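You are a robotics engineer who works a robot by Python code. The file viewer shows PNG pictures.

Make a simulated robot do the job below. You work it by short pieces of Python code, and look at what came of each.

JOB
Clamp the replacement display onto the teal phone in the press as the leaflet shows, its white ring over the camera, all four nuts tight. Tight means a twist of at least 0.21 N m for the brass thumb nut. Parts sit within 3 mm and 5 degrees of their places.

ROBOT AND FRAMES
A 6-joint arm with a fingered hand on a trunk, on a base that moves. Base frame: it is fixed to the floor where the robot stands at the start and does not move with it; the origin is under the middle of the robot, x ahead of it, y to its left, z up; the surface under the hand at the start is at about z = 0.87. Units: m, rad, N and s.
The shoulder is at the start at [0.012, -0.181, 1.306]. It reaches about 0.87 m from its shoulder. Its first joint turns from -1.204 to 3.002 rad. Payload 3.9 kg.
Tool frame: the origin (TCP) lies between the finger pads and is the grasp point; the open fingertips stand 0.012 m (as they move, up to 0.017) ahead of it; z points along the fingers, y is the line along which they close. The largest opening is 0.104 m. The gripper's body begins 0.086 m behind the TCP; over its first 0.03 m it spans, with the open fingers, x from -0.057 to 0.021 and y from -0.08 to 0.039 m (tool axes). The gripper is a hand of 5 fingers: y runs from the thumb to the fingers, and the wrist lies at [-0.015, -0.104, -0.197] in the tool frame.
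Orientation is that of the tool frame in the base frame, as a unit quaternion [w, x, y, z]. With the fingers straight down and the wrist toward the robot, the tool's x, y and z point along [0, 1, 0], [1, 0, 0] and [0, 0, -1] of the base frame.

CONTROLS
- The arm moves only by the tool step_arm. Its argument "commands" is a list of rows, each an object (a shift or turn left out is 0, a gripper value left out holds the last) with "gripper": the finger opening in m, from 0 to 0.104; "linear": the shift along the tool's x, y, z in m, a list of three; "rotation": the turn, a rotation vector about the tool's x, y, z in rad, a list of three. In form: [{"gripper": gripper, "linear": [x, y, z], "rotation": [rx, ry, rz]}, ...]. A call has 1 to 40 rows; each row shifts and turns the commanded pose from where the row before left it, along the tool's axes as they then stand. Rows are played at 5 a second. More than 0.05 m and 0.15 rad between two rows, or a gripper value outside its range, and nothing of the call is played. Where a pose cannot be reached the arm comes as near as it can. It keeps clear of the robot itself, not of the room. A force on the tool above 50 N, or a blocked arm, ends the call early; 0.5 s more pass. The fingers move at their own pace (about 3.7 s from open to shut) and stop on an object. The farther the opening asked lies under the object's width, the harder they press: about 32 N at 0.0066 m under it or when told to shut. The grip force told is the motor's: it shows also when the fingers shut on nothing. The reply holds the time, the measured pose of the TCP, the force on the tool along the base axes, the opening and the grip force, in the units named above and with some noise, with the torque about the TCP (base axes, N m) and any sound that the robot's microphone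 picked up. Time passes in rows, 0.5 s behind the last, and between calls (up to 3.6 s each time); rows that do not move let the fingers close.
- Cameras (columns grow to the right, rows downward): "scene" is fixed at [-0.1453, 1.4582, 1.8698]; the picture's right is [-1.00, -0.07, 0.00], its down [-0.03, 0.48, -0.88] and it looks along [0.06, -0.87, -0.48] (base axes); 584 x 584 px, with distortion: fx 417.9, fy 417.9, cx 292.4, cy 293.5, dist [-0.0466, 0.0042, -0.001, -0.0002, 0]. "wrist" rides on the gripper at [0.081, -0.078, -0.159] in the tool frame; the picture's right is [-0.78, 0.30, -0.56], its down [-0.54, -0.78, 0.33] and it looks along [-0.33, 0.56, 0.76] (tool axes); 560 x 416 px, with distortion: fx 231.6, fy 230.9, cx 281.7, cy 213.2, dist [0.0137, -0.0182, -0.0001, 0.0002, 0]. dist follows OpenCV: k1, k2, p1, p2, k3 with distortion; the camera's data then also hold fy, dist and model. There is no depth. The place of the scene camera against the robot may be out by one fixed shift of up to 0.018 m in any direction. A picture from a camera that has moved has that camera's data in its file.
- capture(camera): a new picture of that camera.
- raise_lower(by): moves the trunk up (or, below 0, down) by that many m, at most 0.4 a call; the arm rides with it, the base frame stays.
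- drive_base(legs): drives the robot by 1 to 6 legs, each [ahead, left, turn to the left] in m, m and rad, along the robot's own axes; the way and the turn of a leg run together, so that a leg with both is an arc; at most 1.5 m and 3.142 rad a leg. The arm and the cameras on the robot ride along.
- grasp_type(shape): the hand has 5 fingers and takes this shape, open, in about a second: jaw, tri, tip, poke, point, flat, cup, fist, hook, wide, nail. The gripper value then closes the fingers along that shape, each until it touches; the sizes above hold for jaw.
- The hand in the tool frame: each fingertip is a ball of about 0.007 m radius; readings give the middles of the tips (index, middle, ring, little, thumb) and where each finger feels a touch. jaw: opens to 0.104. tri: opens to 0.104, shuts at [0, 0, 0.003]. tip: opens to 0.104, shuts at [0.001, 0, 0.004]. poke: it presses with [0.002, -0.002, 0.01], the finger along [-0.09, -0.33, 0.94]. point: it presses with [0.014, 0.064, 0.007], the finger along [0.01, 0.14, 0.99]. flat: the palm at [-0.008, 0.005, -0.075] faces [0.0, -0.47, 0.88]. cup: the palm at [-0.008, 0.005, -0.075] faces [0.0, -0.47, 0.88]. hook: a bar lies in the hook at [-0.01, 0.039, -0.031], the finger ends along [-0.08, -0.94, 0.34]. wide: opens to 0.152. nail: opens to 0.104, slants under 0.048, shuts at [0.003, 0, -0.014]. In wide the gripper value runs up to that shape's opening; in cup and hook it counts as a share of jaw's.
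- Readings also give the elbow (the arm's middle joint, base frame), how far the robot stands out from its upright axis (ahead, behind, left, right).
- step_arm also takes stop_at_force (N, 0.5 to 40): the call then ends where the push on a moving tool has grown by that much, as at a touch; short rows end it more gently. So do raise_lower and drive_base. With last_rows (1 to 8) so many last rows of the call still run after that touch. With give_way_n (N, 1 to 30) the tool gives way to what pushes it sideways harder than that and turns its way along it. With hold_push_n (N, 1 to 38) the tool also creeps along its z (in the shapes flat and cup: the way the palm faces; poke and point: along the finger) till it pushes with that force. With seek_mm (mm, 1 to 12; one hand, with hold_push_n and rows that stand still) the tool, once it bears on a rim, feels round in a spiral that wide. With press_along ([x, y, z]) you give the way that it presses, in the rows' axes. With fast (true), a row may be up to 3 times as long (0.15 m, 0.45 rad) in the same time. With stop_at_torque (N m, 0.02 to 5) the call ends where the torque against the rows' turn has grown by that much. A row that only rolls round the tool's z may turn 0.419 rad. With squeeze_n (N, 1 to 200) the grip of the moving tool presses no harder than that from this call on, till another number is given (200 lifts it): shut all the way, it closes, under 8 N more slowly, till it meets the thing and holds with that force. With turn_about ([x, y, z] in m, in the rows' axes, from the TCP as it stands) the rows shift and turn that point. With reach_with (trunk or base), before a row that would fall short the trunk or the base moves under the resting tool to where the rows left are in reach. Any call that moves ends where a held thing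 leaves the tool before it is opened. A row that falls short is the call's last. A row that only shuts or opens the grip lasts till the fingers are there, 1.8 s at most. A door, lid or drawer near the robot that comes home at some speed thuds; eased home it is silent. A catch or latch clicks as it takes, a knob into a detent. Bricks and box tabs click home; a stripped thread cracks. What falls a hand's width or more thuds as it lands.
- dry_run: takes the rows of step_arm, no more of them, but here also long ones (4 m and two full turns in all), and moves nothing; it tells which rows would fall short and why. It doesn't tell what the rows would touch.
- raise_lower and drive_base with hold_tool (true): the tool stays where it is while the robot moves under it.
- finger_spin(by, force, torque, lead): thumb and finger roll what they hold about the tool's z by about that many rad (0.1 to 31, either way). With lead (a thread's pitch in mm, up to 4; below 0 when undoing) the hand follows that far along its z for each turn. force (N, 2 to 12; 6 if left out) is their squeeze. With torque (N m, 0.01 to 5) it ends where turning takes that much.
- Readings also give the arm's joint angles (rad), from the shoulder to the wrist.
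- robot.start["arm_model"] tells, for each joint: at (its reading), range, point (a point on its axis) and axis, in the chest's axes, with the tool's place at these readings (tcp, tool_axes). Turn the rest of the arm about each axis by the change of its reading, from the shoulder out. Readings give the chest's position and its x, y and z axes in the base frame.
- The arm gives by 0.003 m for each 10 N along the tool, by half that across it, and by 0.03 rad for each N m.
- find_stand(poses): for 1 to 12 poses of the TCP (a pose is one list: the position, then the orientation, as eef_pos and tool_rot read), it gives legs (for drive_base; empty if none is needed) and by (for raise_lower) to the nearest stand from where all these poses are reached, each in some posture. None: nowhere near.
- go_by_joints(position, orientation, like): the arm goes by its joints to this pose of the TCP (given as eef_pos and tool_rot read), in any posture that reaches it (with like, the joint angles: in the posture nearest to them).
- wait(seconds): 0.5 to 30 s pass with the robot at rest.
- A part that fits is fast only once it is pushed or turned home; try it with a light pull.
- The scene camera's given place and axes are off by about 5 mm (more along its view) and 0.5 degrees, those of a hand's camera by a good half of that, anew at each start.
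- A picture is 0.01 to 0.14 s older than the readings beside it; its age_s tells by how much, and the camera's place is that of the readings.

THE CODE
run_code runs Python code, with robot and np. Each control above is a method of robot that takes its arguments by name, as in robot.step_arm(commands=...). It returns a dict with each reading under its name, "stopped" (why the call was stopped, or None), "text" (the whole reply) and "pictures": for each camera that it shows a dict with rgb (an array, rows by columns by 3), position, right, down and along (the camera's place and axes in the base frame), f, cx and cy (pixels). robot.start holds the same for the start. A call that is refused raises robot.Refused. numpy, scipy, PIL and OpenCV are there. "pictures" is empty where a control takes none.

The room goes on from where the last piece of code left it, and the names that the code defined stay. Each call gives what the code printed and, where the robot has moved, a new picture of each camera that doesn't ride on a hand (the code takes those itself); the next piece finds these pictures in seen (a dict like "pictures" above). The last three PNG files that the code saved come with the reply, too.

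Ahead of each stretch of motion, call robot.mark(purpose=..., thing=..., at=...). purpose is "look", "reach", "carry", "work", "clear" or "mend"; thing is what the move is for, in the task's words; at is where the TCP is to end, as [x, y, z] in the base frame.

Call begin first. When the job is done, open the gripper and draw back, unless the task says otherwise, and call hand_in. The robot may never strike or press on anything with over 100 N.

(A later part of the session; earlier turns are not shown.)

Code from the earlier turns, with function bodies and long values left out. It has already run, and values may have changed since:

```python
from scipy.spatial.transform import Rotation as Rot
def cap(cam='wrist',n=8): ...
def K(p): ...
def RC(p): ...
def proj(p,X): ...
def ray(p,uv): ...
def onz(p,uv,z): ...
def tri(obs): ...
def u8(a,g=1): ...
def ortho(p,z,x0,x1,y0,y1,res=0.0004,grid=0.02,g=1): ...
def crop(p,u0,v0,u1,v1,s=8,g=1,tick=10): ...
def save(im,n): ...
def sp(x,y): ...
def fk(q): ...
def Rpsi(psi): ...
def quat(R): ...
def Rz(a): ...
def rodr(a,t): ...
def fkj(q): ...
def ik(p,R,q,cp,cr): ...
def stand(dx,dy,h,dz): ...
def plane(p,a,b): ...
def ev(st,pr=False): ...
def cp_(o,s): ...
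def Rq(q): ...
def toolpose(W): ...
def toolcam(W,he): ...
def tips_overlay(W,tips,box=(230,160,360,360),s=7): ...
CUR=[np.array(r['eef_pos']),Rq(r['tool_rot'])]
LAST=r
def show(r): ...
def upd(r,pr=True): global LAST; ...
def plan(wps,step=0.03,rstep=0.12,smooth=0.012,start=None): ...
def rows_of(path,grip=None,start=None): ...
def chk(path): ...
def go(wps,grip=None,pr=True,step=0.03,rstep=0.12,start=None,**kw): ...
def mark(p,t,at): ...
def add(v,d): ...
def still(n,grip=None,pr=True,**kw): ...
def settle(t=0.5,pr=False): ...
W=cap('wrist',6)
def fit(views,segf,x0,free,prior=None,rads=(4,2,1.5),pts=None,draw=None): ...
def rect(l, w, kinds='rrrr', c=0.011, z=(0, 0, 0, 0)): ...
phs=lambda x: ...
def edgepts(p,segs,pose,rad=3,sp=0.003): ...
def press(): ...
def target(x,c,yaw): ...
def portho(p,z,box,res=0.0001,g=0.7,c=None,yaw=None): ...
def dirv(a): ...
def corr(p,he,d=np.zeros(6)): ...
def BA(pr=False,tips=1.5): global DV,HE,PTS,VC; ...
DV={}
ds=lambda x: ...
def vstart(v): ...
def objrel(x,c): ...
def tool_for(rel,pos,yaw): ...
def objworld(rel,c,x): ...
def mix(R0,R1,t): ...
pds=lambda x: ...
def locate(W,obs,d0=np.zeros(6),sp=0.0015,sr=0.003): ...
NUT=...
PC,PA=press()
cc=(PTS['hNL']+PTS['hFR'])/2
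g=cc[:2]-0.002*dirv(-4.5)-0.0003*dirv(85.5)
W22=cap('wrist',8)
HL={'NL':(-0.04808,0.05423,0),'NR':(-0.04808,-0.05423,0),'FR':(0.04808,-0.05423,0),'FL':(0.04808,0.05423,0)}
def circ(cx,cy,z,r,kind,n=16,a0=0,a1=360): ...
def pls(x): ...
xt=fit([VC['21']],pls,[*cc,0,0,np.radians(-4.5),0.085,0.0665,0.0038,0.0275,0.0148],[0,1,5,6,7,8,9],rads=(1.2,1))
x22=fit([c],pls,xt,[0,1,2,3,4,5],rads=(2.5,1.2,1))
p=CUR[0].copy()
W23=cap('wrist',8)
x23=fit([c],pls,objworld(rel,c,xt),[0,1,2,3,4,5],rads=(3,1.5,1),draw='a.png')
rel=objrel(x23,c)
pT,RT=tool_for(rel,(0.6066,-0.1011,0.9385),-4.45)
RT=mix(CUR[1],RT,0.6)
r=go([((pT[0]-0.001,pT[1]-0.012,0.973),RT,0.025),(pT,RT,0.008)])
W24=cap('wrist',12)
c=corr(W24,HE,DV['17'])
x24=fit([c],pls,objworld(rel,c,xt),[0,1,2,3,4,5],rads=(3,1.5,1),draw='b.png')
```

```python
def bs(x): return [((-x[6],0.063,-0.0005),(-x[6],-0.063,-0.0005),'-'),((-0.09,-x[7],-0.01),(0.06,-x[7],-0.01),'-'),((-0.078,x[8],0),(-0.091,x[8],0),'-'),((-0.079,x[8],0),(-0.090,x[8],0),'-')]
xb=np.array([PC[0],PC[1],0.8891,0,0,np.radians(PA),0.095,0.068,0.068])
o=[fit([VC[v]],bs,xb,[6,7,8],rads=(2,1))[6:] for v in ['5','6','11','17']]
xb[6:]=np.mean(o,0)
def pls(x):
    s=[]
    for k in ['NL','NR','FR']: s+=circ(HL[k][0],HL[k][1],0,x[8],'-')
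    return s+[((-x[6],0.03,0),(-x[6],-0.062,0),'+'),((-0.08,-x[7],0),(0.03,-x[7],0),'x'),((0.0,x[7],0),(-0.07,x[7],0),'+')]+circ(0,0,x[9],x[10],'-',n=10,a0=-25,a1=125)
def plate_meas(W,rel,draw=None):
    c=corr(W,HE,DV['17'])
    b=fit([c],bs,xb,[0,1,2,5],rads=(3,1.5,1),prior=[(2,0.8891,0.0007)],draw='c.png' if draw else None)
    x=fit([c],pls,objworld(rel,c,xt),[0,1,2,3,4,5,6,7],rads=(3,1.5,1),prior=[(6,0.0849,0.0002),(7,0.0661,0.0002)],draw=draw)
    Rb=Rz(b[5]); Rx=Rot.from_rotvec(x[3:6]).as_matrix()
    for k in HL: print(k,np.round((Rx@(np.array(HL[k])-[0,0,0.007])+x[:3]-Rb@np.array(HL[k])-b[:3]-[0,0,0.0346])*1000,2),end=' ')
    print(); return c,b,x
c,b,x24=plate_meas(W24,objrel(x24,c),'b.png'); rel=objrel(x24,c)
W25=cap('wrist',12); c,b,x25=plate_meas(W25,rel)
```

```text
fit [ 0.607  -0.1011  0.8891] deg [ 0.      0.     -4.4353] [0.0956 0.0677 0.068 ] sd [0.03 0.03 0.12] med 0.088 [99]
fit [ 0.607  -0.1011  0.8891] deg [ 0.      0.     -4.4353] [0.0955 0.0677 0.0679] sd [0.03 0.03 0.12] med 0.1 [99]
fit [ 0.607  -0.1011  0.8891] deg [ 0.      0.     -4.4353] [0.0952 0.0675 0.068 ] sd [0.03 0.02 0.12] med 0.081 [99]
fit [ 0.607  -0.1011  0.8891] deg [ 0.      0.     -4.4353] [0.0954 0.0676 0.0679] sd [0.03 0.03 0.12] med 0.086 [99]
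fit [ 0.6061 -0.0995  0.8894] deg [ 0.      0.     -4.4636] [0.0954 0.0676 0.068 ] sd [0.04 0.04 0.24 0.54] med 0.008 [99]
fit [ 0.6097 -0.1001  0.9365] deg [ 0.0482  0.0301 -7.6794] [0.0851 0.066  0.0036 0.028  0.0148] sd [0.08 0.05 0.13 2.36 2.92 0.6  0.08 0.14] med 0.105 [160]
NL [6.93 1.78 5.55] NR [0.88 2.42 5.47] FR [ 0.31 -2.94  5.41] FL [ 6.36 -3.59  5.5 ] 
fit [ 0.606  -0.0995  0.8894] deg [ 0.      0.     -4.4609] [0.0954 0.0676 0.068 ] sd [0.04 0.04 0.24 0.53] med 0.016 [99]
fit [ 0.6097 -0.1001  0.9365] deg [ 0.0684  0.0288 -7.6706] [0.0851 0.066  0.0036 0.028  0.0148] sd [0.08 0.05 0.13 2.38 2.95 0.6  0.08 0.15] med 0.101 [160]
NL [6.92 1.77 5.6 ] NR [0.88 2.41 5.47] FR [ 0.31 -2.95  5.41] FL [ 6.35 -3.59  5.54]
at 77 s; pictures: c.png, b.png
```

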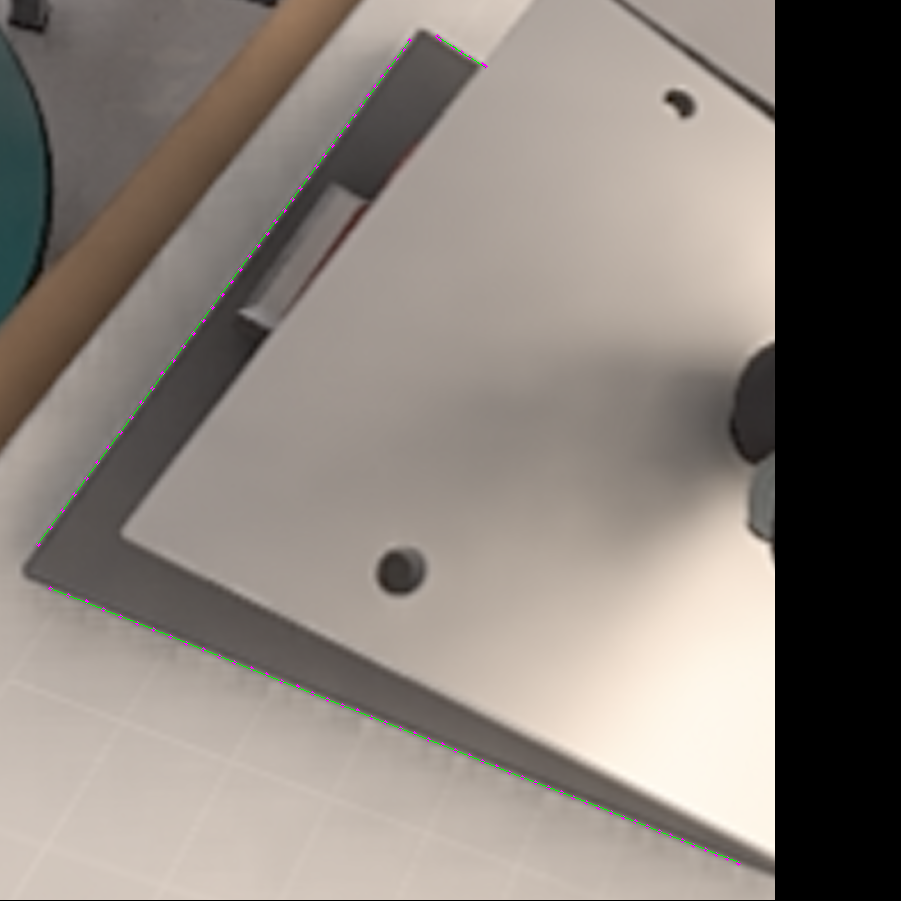

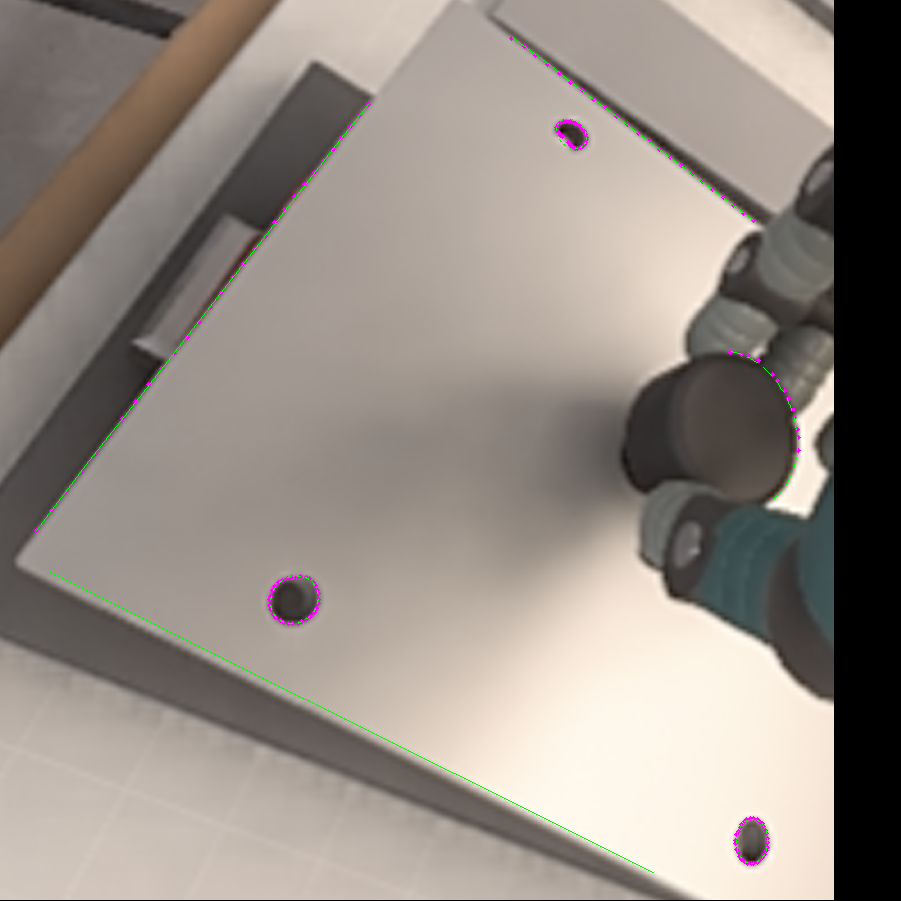

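```python
def plate_corr(c,b,x,dz,n=3,**kw):
    dR=Rz(b[5]-x[5]); pT=np.r_[b[:2],x[2]]+dR@(c['tp']-x[:3])+[0,0,dz]; RT=dR@c['tR']
    path=[(c['tp']+(pT-c['tp'])*t,mix(c['tR'],RT,t)) for t in np.linspace(0,1,n+1)[1:]]
    return rows_of(path,start=[c['tp'],c['tR']])
r=upd(robot.step_arm(commands=plate_corr(c,b,x25,-0.003,4)+[{},{}],stop_at_force=4))
rel=objrel(x25,c); W26=cap('wrist',12); c,b,x26=plate_meas(W26,rel,'b.png')
```

```text
stopped None t 77.9 pos [0.6022, -0.1025, 0.9607] psi 88.62 z [-0.0017  0.022  -0.9998] F [0.4, 0.2, -3.9] T [0.01, 0.04, -0.02] w 0.0187 23.9
    mean force: [0.06, -0.65, -4.81]
    fingertips: [[0.0054, 0.0175, 0.0043], [-0.0117, 0.0168, 0.0049], [-0.0278, 0.0113, -0.0003], [-0.0434, 0.0128, -0.0114], [-0.0004, -0.0181, 0.0031]]
    touch: [[0.0028, 0.0138, 0.0039], [-0.009, 0.0132, 0.0032], -, -, [-0.0023, -0.0143, 0.0026]]
    joint angles: [0.34, 0.487, 0.0, 1.862, 1.148, -1.768, -0.852]
    joints allow a turn about the tool's z of: [1.92, -0.349]
fit [ 0.6081 -0.1004  0.8902] deg [ 0.      0.     -4.4792] [0.0954 0.0676 0.068 ] sd [0.04 0.06 0.45 0.55] med 0.016 [94]
fit [ 0.6073 -0.1008  0.9342] deg [ 0.5985  0.0501 -1.729 ] [0.0851 0.0663 0.0036 0.028  0.0148] sd [0.08 0.05 0.11 2.8  2.93 0.63 0.08 0.15] med 0.109 [156]
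NL [-3.52 -2.57  3.03] NR [ 1.68 -2.85  1.9 ] FR [1.93 1.76 1.8 ] FL [-3.27  2.04  2.93]
at 78 s; pictures: scene, c.png, b.png
```

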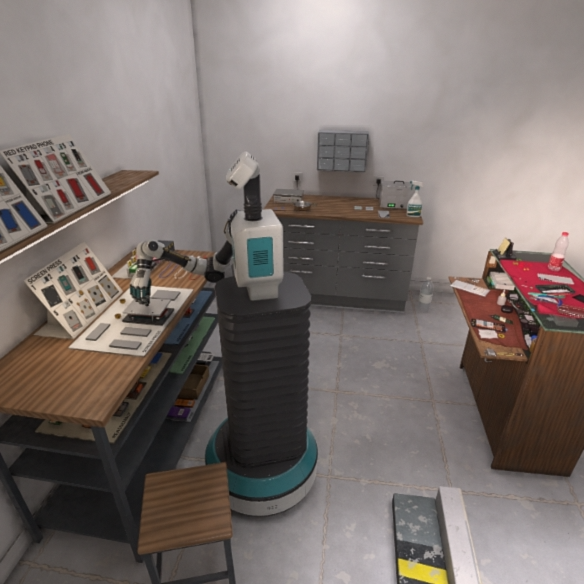

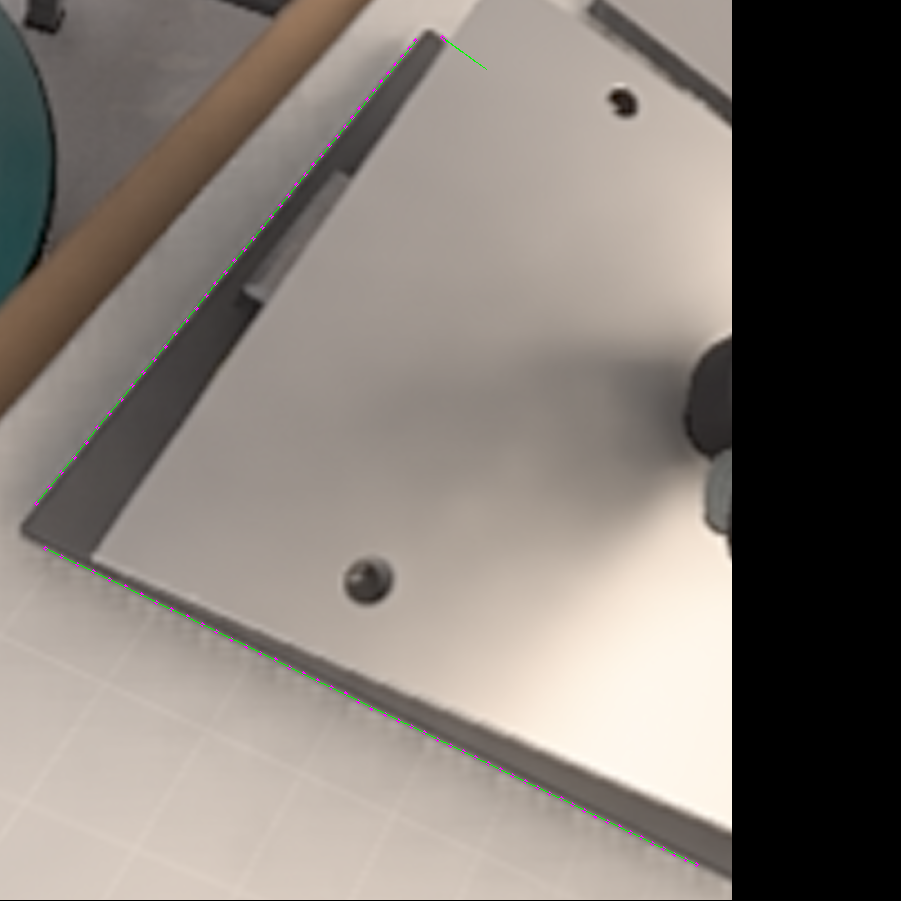

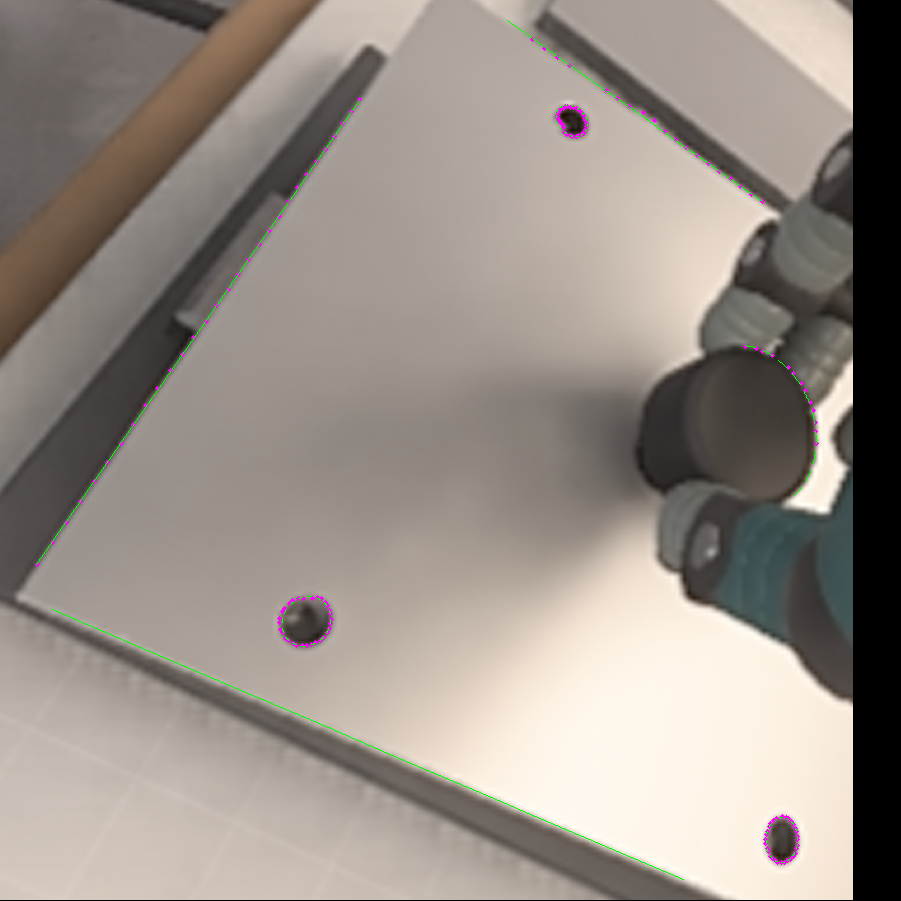

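```python
import io,contextlib
def quiet(f,*a,**k):
    with contextlib.redirect_stdout(io.StringIO()): return f(*a,**k)
def pm(n=5):
    global rel,c,b,x,W
    W=cap('wrist',n); c,b,x=quiet(plate_meas,W,rel); rel=objrel(x,c)
    print('t',LAST['time_s'],'off',np.round((x[:3]-b[:3]-[0,0,0.0416])*1000,2),'tilt',np.round(np.degrees(x[3:5]),2),'dyaw %.2f'%np.degrees(x[5]-b[5]),'in hand',np.round(rel[0]*1000,1),'%.2f'%(np.degrees(x[5]-np.arctan2(c['tR'][1,1],c['tR'][0,1]))+90),LAST['fingertips'][4])
rel=objrel(x26,c); pm()
for i in range(3): settle(); pm()
```

```text
t 77.9 off [-0.8  -0.48  2.44] tilt [0.62 0.02] dyaw 2.75 in hand [-3.   0.4 26.5] -0.42 [-0.0004, -0.0181, 0.0031]
t 78.4 off [-0.48 -0.51  2.54] tilt [ 0.49 -0.06] dyaw 2.73 in hand [-3.1  0.5 26.6] -0.41 [-0.0004, -0.0181, 0.0031]
t 78.9 off [-0.67 -0.44  2.55] tilt [0.56 0.02] dyaw 3.17 in hand [-2.9  0.5 26.6] 0.07 [-0.001, -0.0186, 0.0027]
t 79.4 off [-0.8  -0.45  2.54] tilt [ 0.58 -0.  ] dyaw 3.24 in hand [-2.8  0.5 26.5] 0.15 [-0.001, -0.0186, 0.0027]
at 79 s; pictures: scene
```

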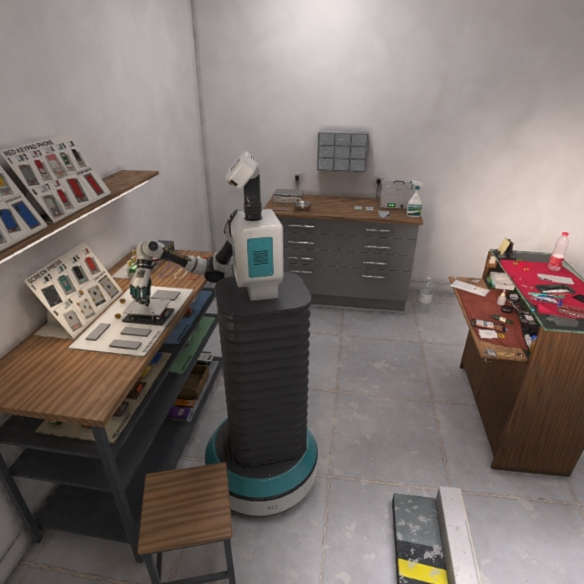

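```python
def plate_rows(gain,dz,n):
    dR=Rz((b[5]-x[5])*gain); pT=np.r_[b[:2],x[2]]+dR@(c['tp']-x[:3])+[0,0,dz]; RT=dR@c['tR']
    ts=(1-np.cos(np.linspace(0,np.pi,n+1)[1:]))/2
    return rows_of([(c['tp']+(pT-c['tp'])*t,mix(c['tR'],RT,t)) for t in ts],start=[c['tp'],c['tR']])
def good(): return np.linalg.norm((x-b)[:2] if len(x)==len(b) else x[:2]-b[:2])+abs(x[5]-b[5])*0.072<0.0011
pm()
for i in range(3):
    if good(): break
    big=abs(x[5]-b[5])>0.025
    upd(robot.step_arm(commands=plate_rows(0.8 if big else 1,-0.0004,8 if big else 3),stop_at_force=4),False); pm()
if good():
    r=go([(CUR[0]+[0,0,-0.008],None,0.002)],stop_at_force=4); pm()
save(crop(W,110,130,400,410,s=5,g=.8),'a.png')
```

```text
t 79.4 off [-0.8  -0.44  2.54] tilt [ 0.6  -0.01] dyaw 3.24 in hand [-2.8  0.5 26.5] 0.15 [-0.001, -0.0186, 0.0027]
t 81.2 off [ 0.02 -0.14  1.29] tilt [0.16 0.62] dyaw 0.14 in hand [-2.6  0.4 26.4] -0.62 [-0.0014, -0.0193, 0.0035]
stopped None t 82.6 pos [0.6045, -0.1017, 0.9535] psi 86.21 z [-0.0075  0.0163 -0.9998] F [-0.4, -0.2, -5.3] T [0.01, 0.0, 0.04] w 0.0188 23.9
    fingertips: [[0.0068, 0.0172, 0.004], [-0.0114, 0.0167, 0.0026], [-0.0278, 0.0113, -0.0003], [-0.0434, 0.0128, -0.0114], [0.001, -0.0185, 0.0038]]
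    touch: [[0.005, 0.0142, 0.0039], [-0.0096, 0.0113, 0.0031], -, -, [0.0006, -0.014, 0.0028]]
    joint angles: [0.328, 0.473, 0.0, 1.857, 1.114, -1.747, -0.833]
    joints allow a turn about the tool's z of: [1.745, -0.349]
    err mm [0.6 0.2 2. ] rot mrad [-1.9996  0.0661  0.008 ]
t 82.6 off [-0.72  0.19 -5.33] tilt [-0.03  0.61] dyaw -0.24 in hand [-1.8  0.4 26.5] -1.05 [0.001, -0.0185, 0.0038]
at 83 s; pictures: scene, a.png
```

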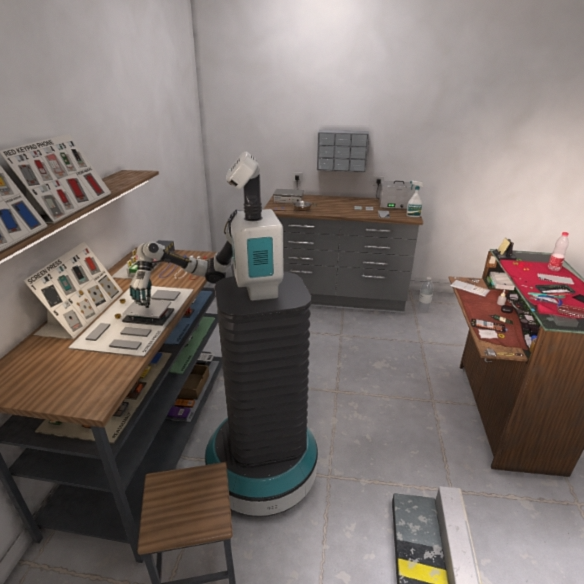

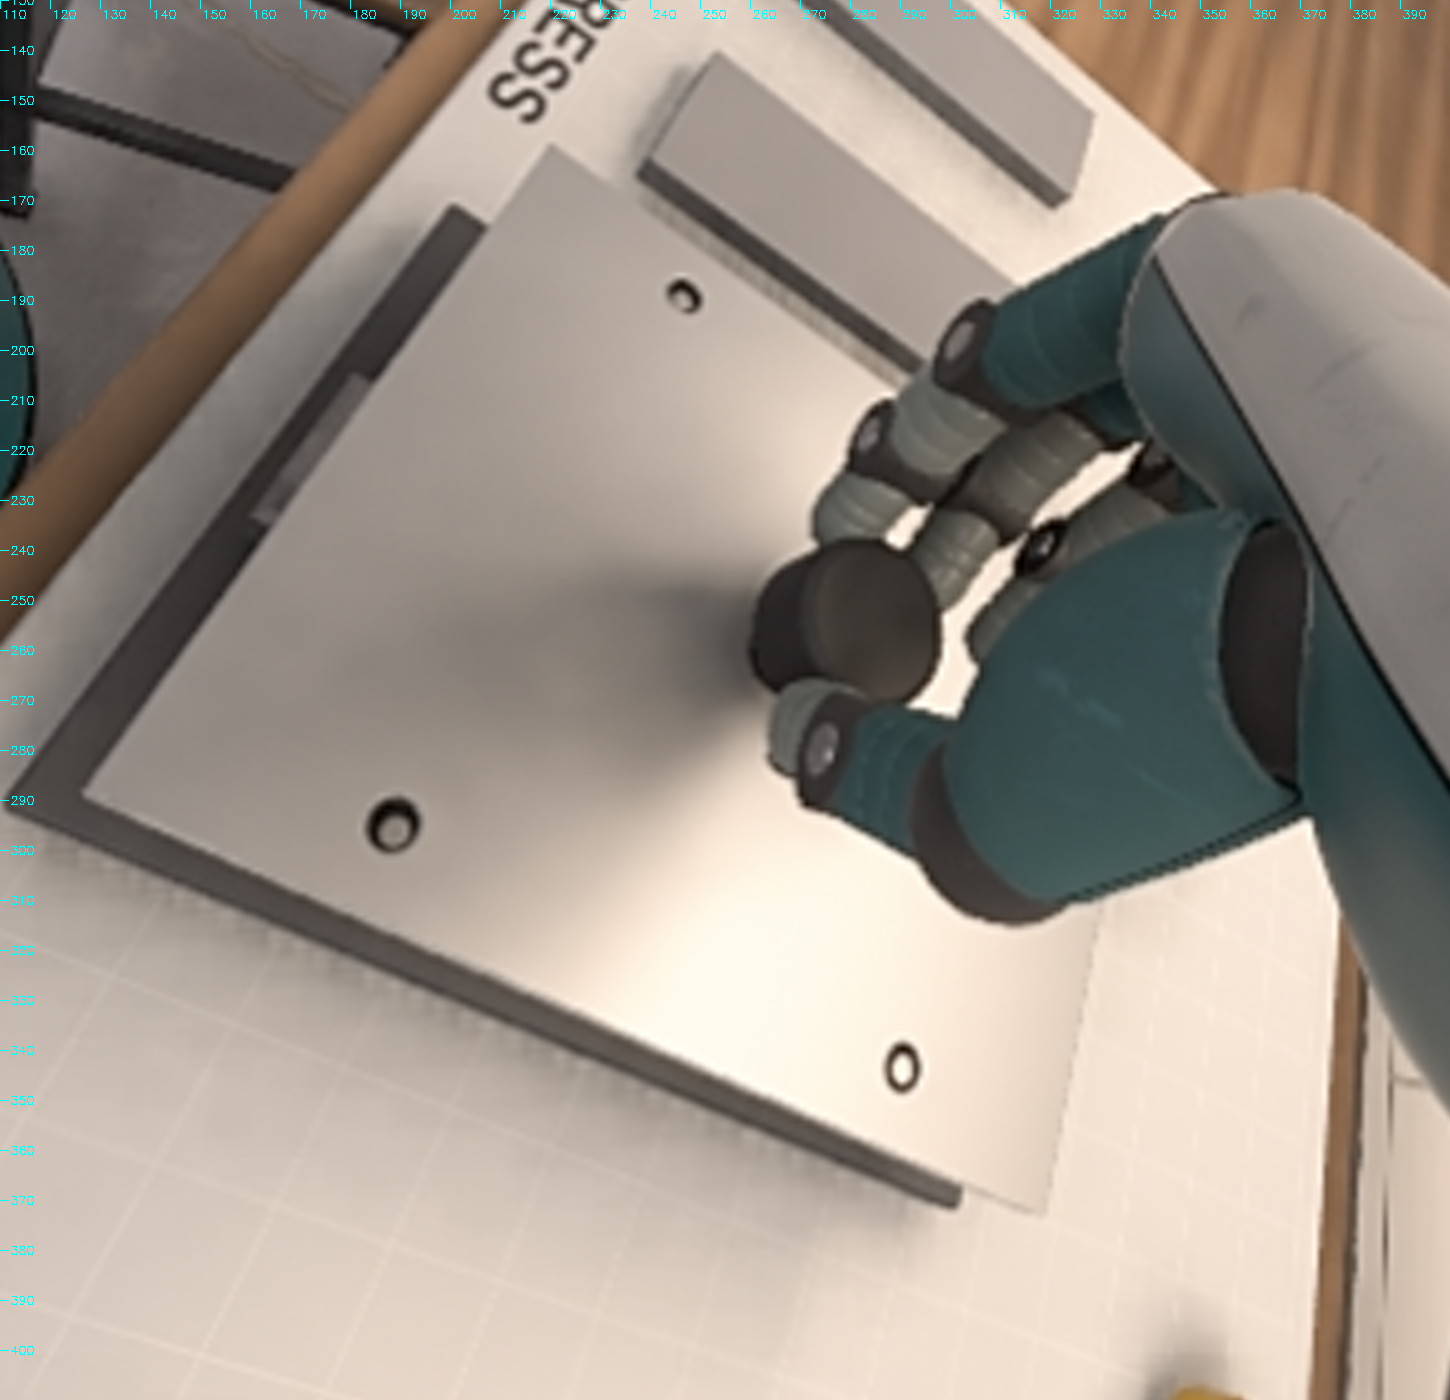

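```python
mark('carry','top plate',CUR[0]+[0,0,-0.015])
r=go([(CUR[0]+[0.0003,0,-0.011],None,0.003),(CUR[0]+[0.0003,0,-0.020],None,0.0018)],stop_at_force=7); settle(pr=True); pm()
save(crop(W,110,130,400,410,s=5,g=.8),'a.png')
```

```text
stopped stopped in row 9: the force on the tool changed by as much as was asked; the commanded pose now lies on the row's line, as far along as the tool got t 85.0 pos [0.6043, -0.1015, 0.9386] psi 86.21 z [-0.0075  0.0163 -0.9998] F [0.7, -0.1, -2.2] T [-0.01, -0.01, -0.04] w 0.0189 23.4
    fingertips: [[0.0068, 0.0172, 0.004], [-0.0125, 0.0164, 0.0031], [-0.0278, 0.0113, -0.0003], [-0.0434, 0.0128, -0.0114], [0.001, -0.0185, 0.0038]]
    touch: [[0.0057, 0.0135, 0.0035], [-0.0087, 0.0118, 0.0034], -, -, [0.0003, -0.013, 0.0035]]
    joint angles: [0.314, 0.456, 0.0, 1.833, 1.089, -1.73, -0.866]
    joints allow a turn about the tool's z of: [1.745, -0.349]
    stopped in row 9: the force on the tool changed by as much as was asked; the commanded pose now lies on the row's line, as far along as the tool got
    err mm [-0.5  0.2  5.1] rot mrad [ 0. -0. -0.]
stopped None t 85.5 pos [0.6043, -0.1015, 0.9386] psi 86.21 z [-0.0075  0.0163 -0.9998] F [-0.1, -0.3, -2.4] T [-0.04, 0.03, 0.03] w 0.0189 24.1
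    mean force: [-0.04, -0.86, -2.9]
    fingertips: [[0.0068, 0.0172, 0.004], [-0.0125, 0.0164, 0.0031], [-0.0278, 0.0113, -0.0003], [-0.0434, 0.0128, -0.0114], [0.001, -0.0185, 0.0038]]
    touch: [[0.0053, 0.0123, 0.0037], [-0.0088, 0.0119, 0.0029], -, -, [0.0007, -0.0138, 0.0022]]
    joint angles: [0.314, 0.454, 0.0, 1.833, 1.089, -1.73, -0.866]
t 85.5 off [ -1.2    0.56 -19.04] tilt [0.3  0.21] dyaw -0.05 in hand [-1.6  0.1 26. ] -0.87 [0.001, -0.0185, 0.0038]
at 86 s; pictures: scene, a.png
```

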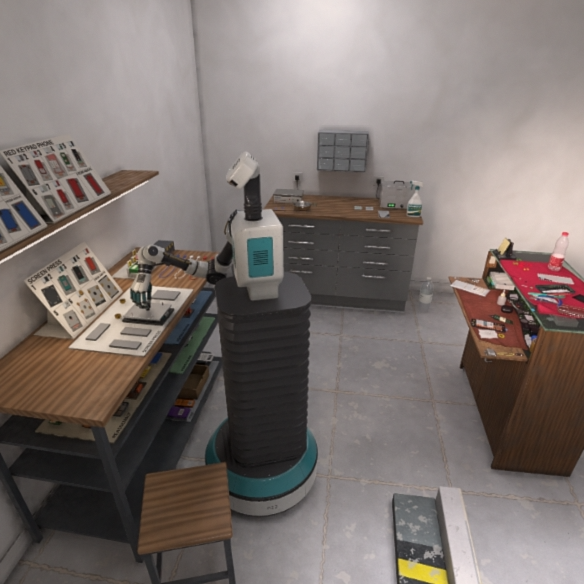

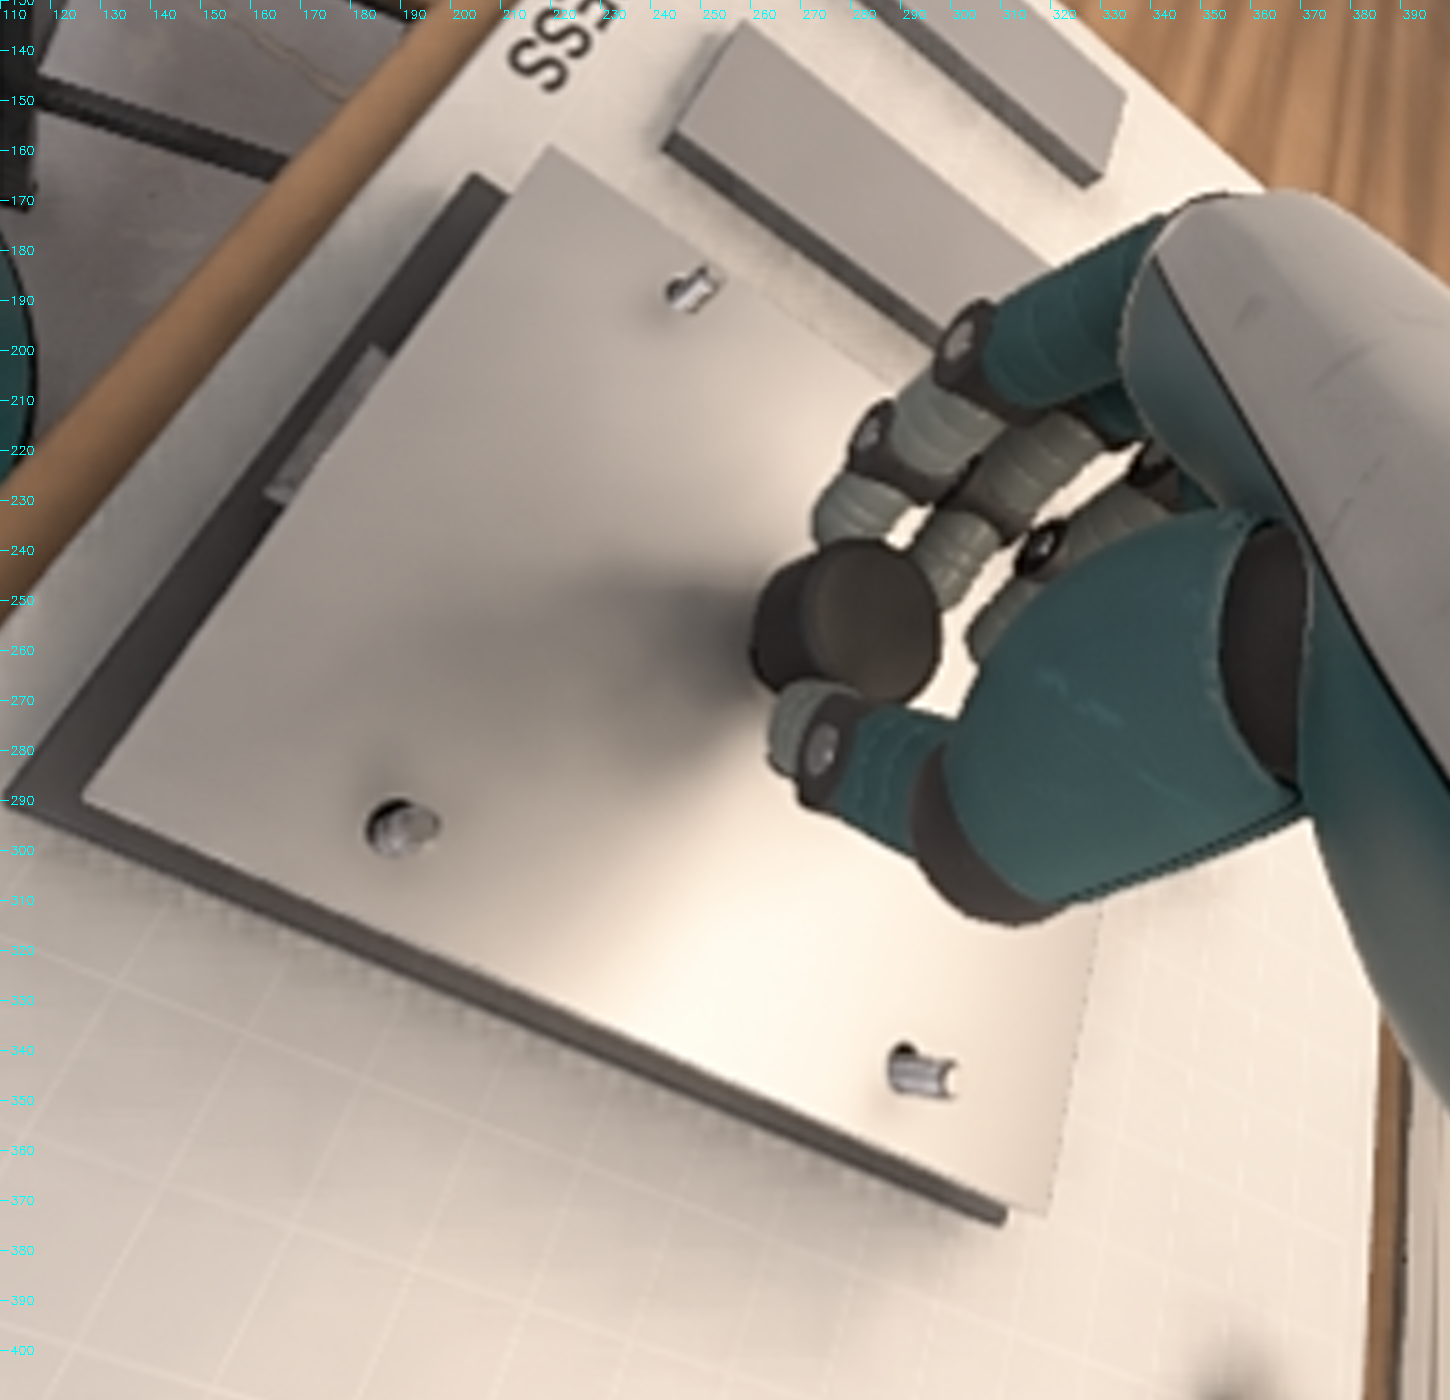

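```python
p=CUR[0].copy()
mark('clear','top plate',p+[0.01,0,0.028])
r=still(1,grip=0.036,pr=False); pm()
XPL=x.copy(); XB=b.copy()
r=go([(p+[0,0,0.016],None,0.012),(p+[0.012,0.002,0.03],Rpsi(80),0.015)],pr=False)
mark('reach','brass thumb nut',[*NUT[1][:2],0.892])
r=upd(robot.grasp_type(shape='tip'))
W=cap('wrist',6); save(crop(W,110,130,400,416,s=5,g=.8),'a.png')
```

```text
t 86.8 off [ -1.09   0.52 -19.31] tilt [-0.    0.72] dyaw -0.08 in hand [-1.7  1.  25.4] -0.86 [0.0005, -0.0261, 0.0026]
stopped None t 88.8 pos [0.618, -0.0999, 0.9687] psi 79.90 z [ 0.0045  0.0056 -1.    ] F [0.0, -0.5, 0.6] T [0.03, -0.01, 0.0] w 0.0995 0.1
    fingertips: [[0.0001, 0.0574, 0.0018], [-0.0087, -0.0038, -0.0437], [-0.0251, -0.0071, -0.053], [-0.0359, -0.0092, -0.0578], [0.0001, -0.0596, 0.0023]]
    joint angles: [0.354, 0.459, 0.0, 1.878, 1.049, -1.737, -0.73]
at 89 s; pictures: scene, a.png
```

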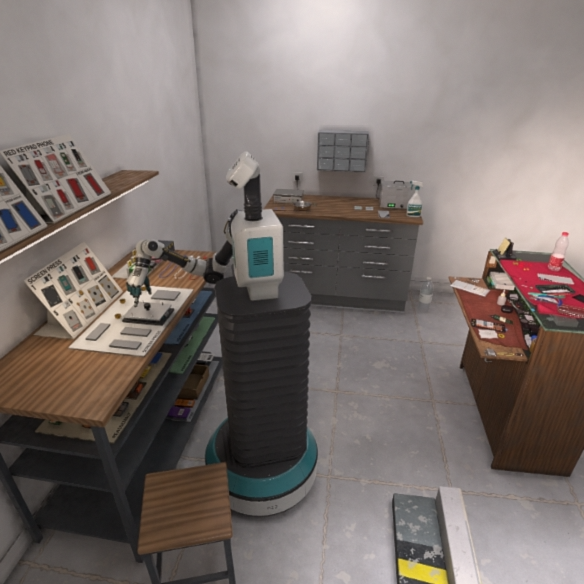

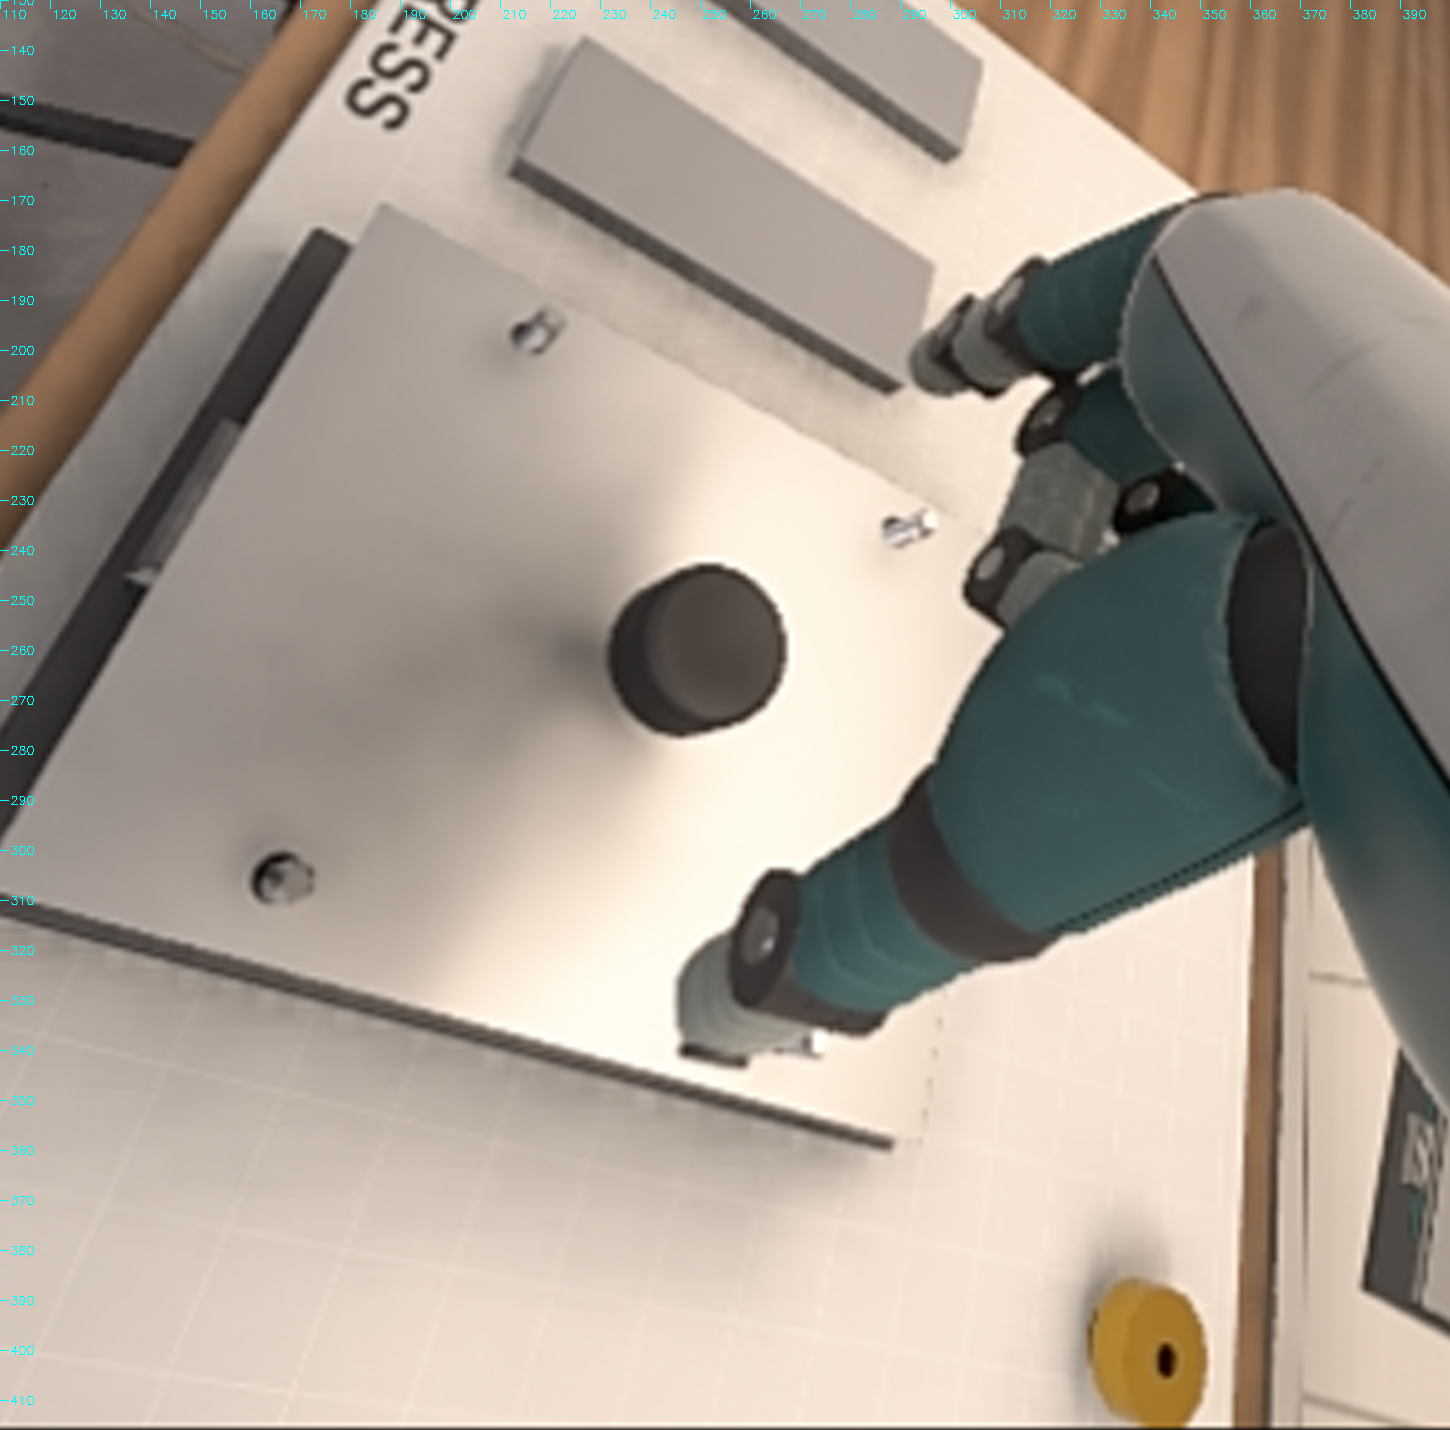

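```python
W27=W
NUT[3]=PTS['nut3']; NUT[4]=PTS['nut4']; NUT[1]=PTS['nut1']
n=NUT[1]; p=CUR[0].copy()
r=go([((0.69,-0.085,0.958),Rpsi(62),0.016),((n[0]-0.008,n[1]-0.002,0.935),Rpsi(52),0.014),((n[0],n[1],0.913),Rpsi(50),0.01)],grip=0.040); settle(pr=True)
W28=cap('wrist',10); save(crop(W28,0,0,560,416,s=2.5,tick=50),'a.png'); save(crop(W28,225,205,325,315,s=12,g=.8),'b.png')
```

```text
stopped None t 91.6 pos [0.7366, -0.0746, 0.9132] psi 50.01 z [-0.0026 -0.0012 -1.    ] F [0.6, -0.7, 0.2] T [-0.02, 0.01, 0.0] w 0.041 0.1
    fingertips: [[-0.0001, 0.028, 0.0045], [-0.0093, -0.0043, -0.0465], [-0.0253, -0.0071, -0.0546], [-0.0368, -0.0079, -0.0621], [0.0009, -0.028, 0.0028]]
    joint angles: [0.569, 0.22, 0.0, 1.384, 0.557, -1.412, -0.579]
    joints allow a turn about the tool's z of: [2.618, -0.873]
    err mm [-2.4699 -0.1175  0.2   ] rot mrad [-1.195   2.5627  0.248 ]
stopped None t 92.1 pos [0.7364, -0.0745, 0.9135] psi 50.01 z [-0.0026 -0.0012 -1.    ] F [-0.1, -0.3, -0.2] T [0.0, 0.0, 0.0] w 0.041 0.1
    mean force: [0.19, -0.16, 0.03]
    fingertips: [[-0.0001, 0.028, 0.0045], [-0.0093, -0.0043, -0.0465], [-0.0253, -0.0071, -0.0546], [-0.0368, -0.0079, -0.0621], [0.0009, -0.028, 0.0028]]
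    joint angles: [0.567, 0.22, 0.0, 1.386, 0.557, -1.412, -0.579]
at 92 s; pictures: scene, a.png, b.png
```

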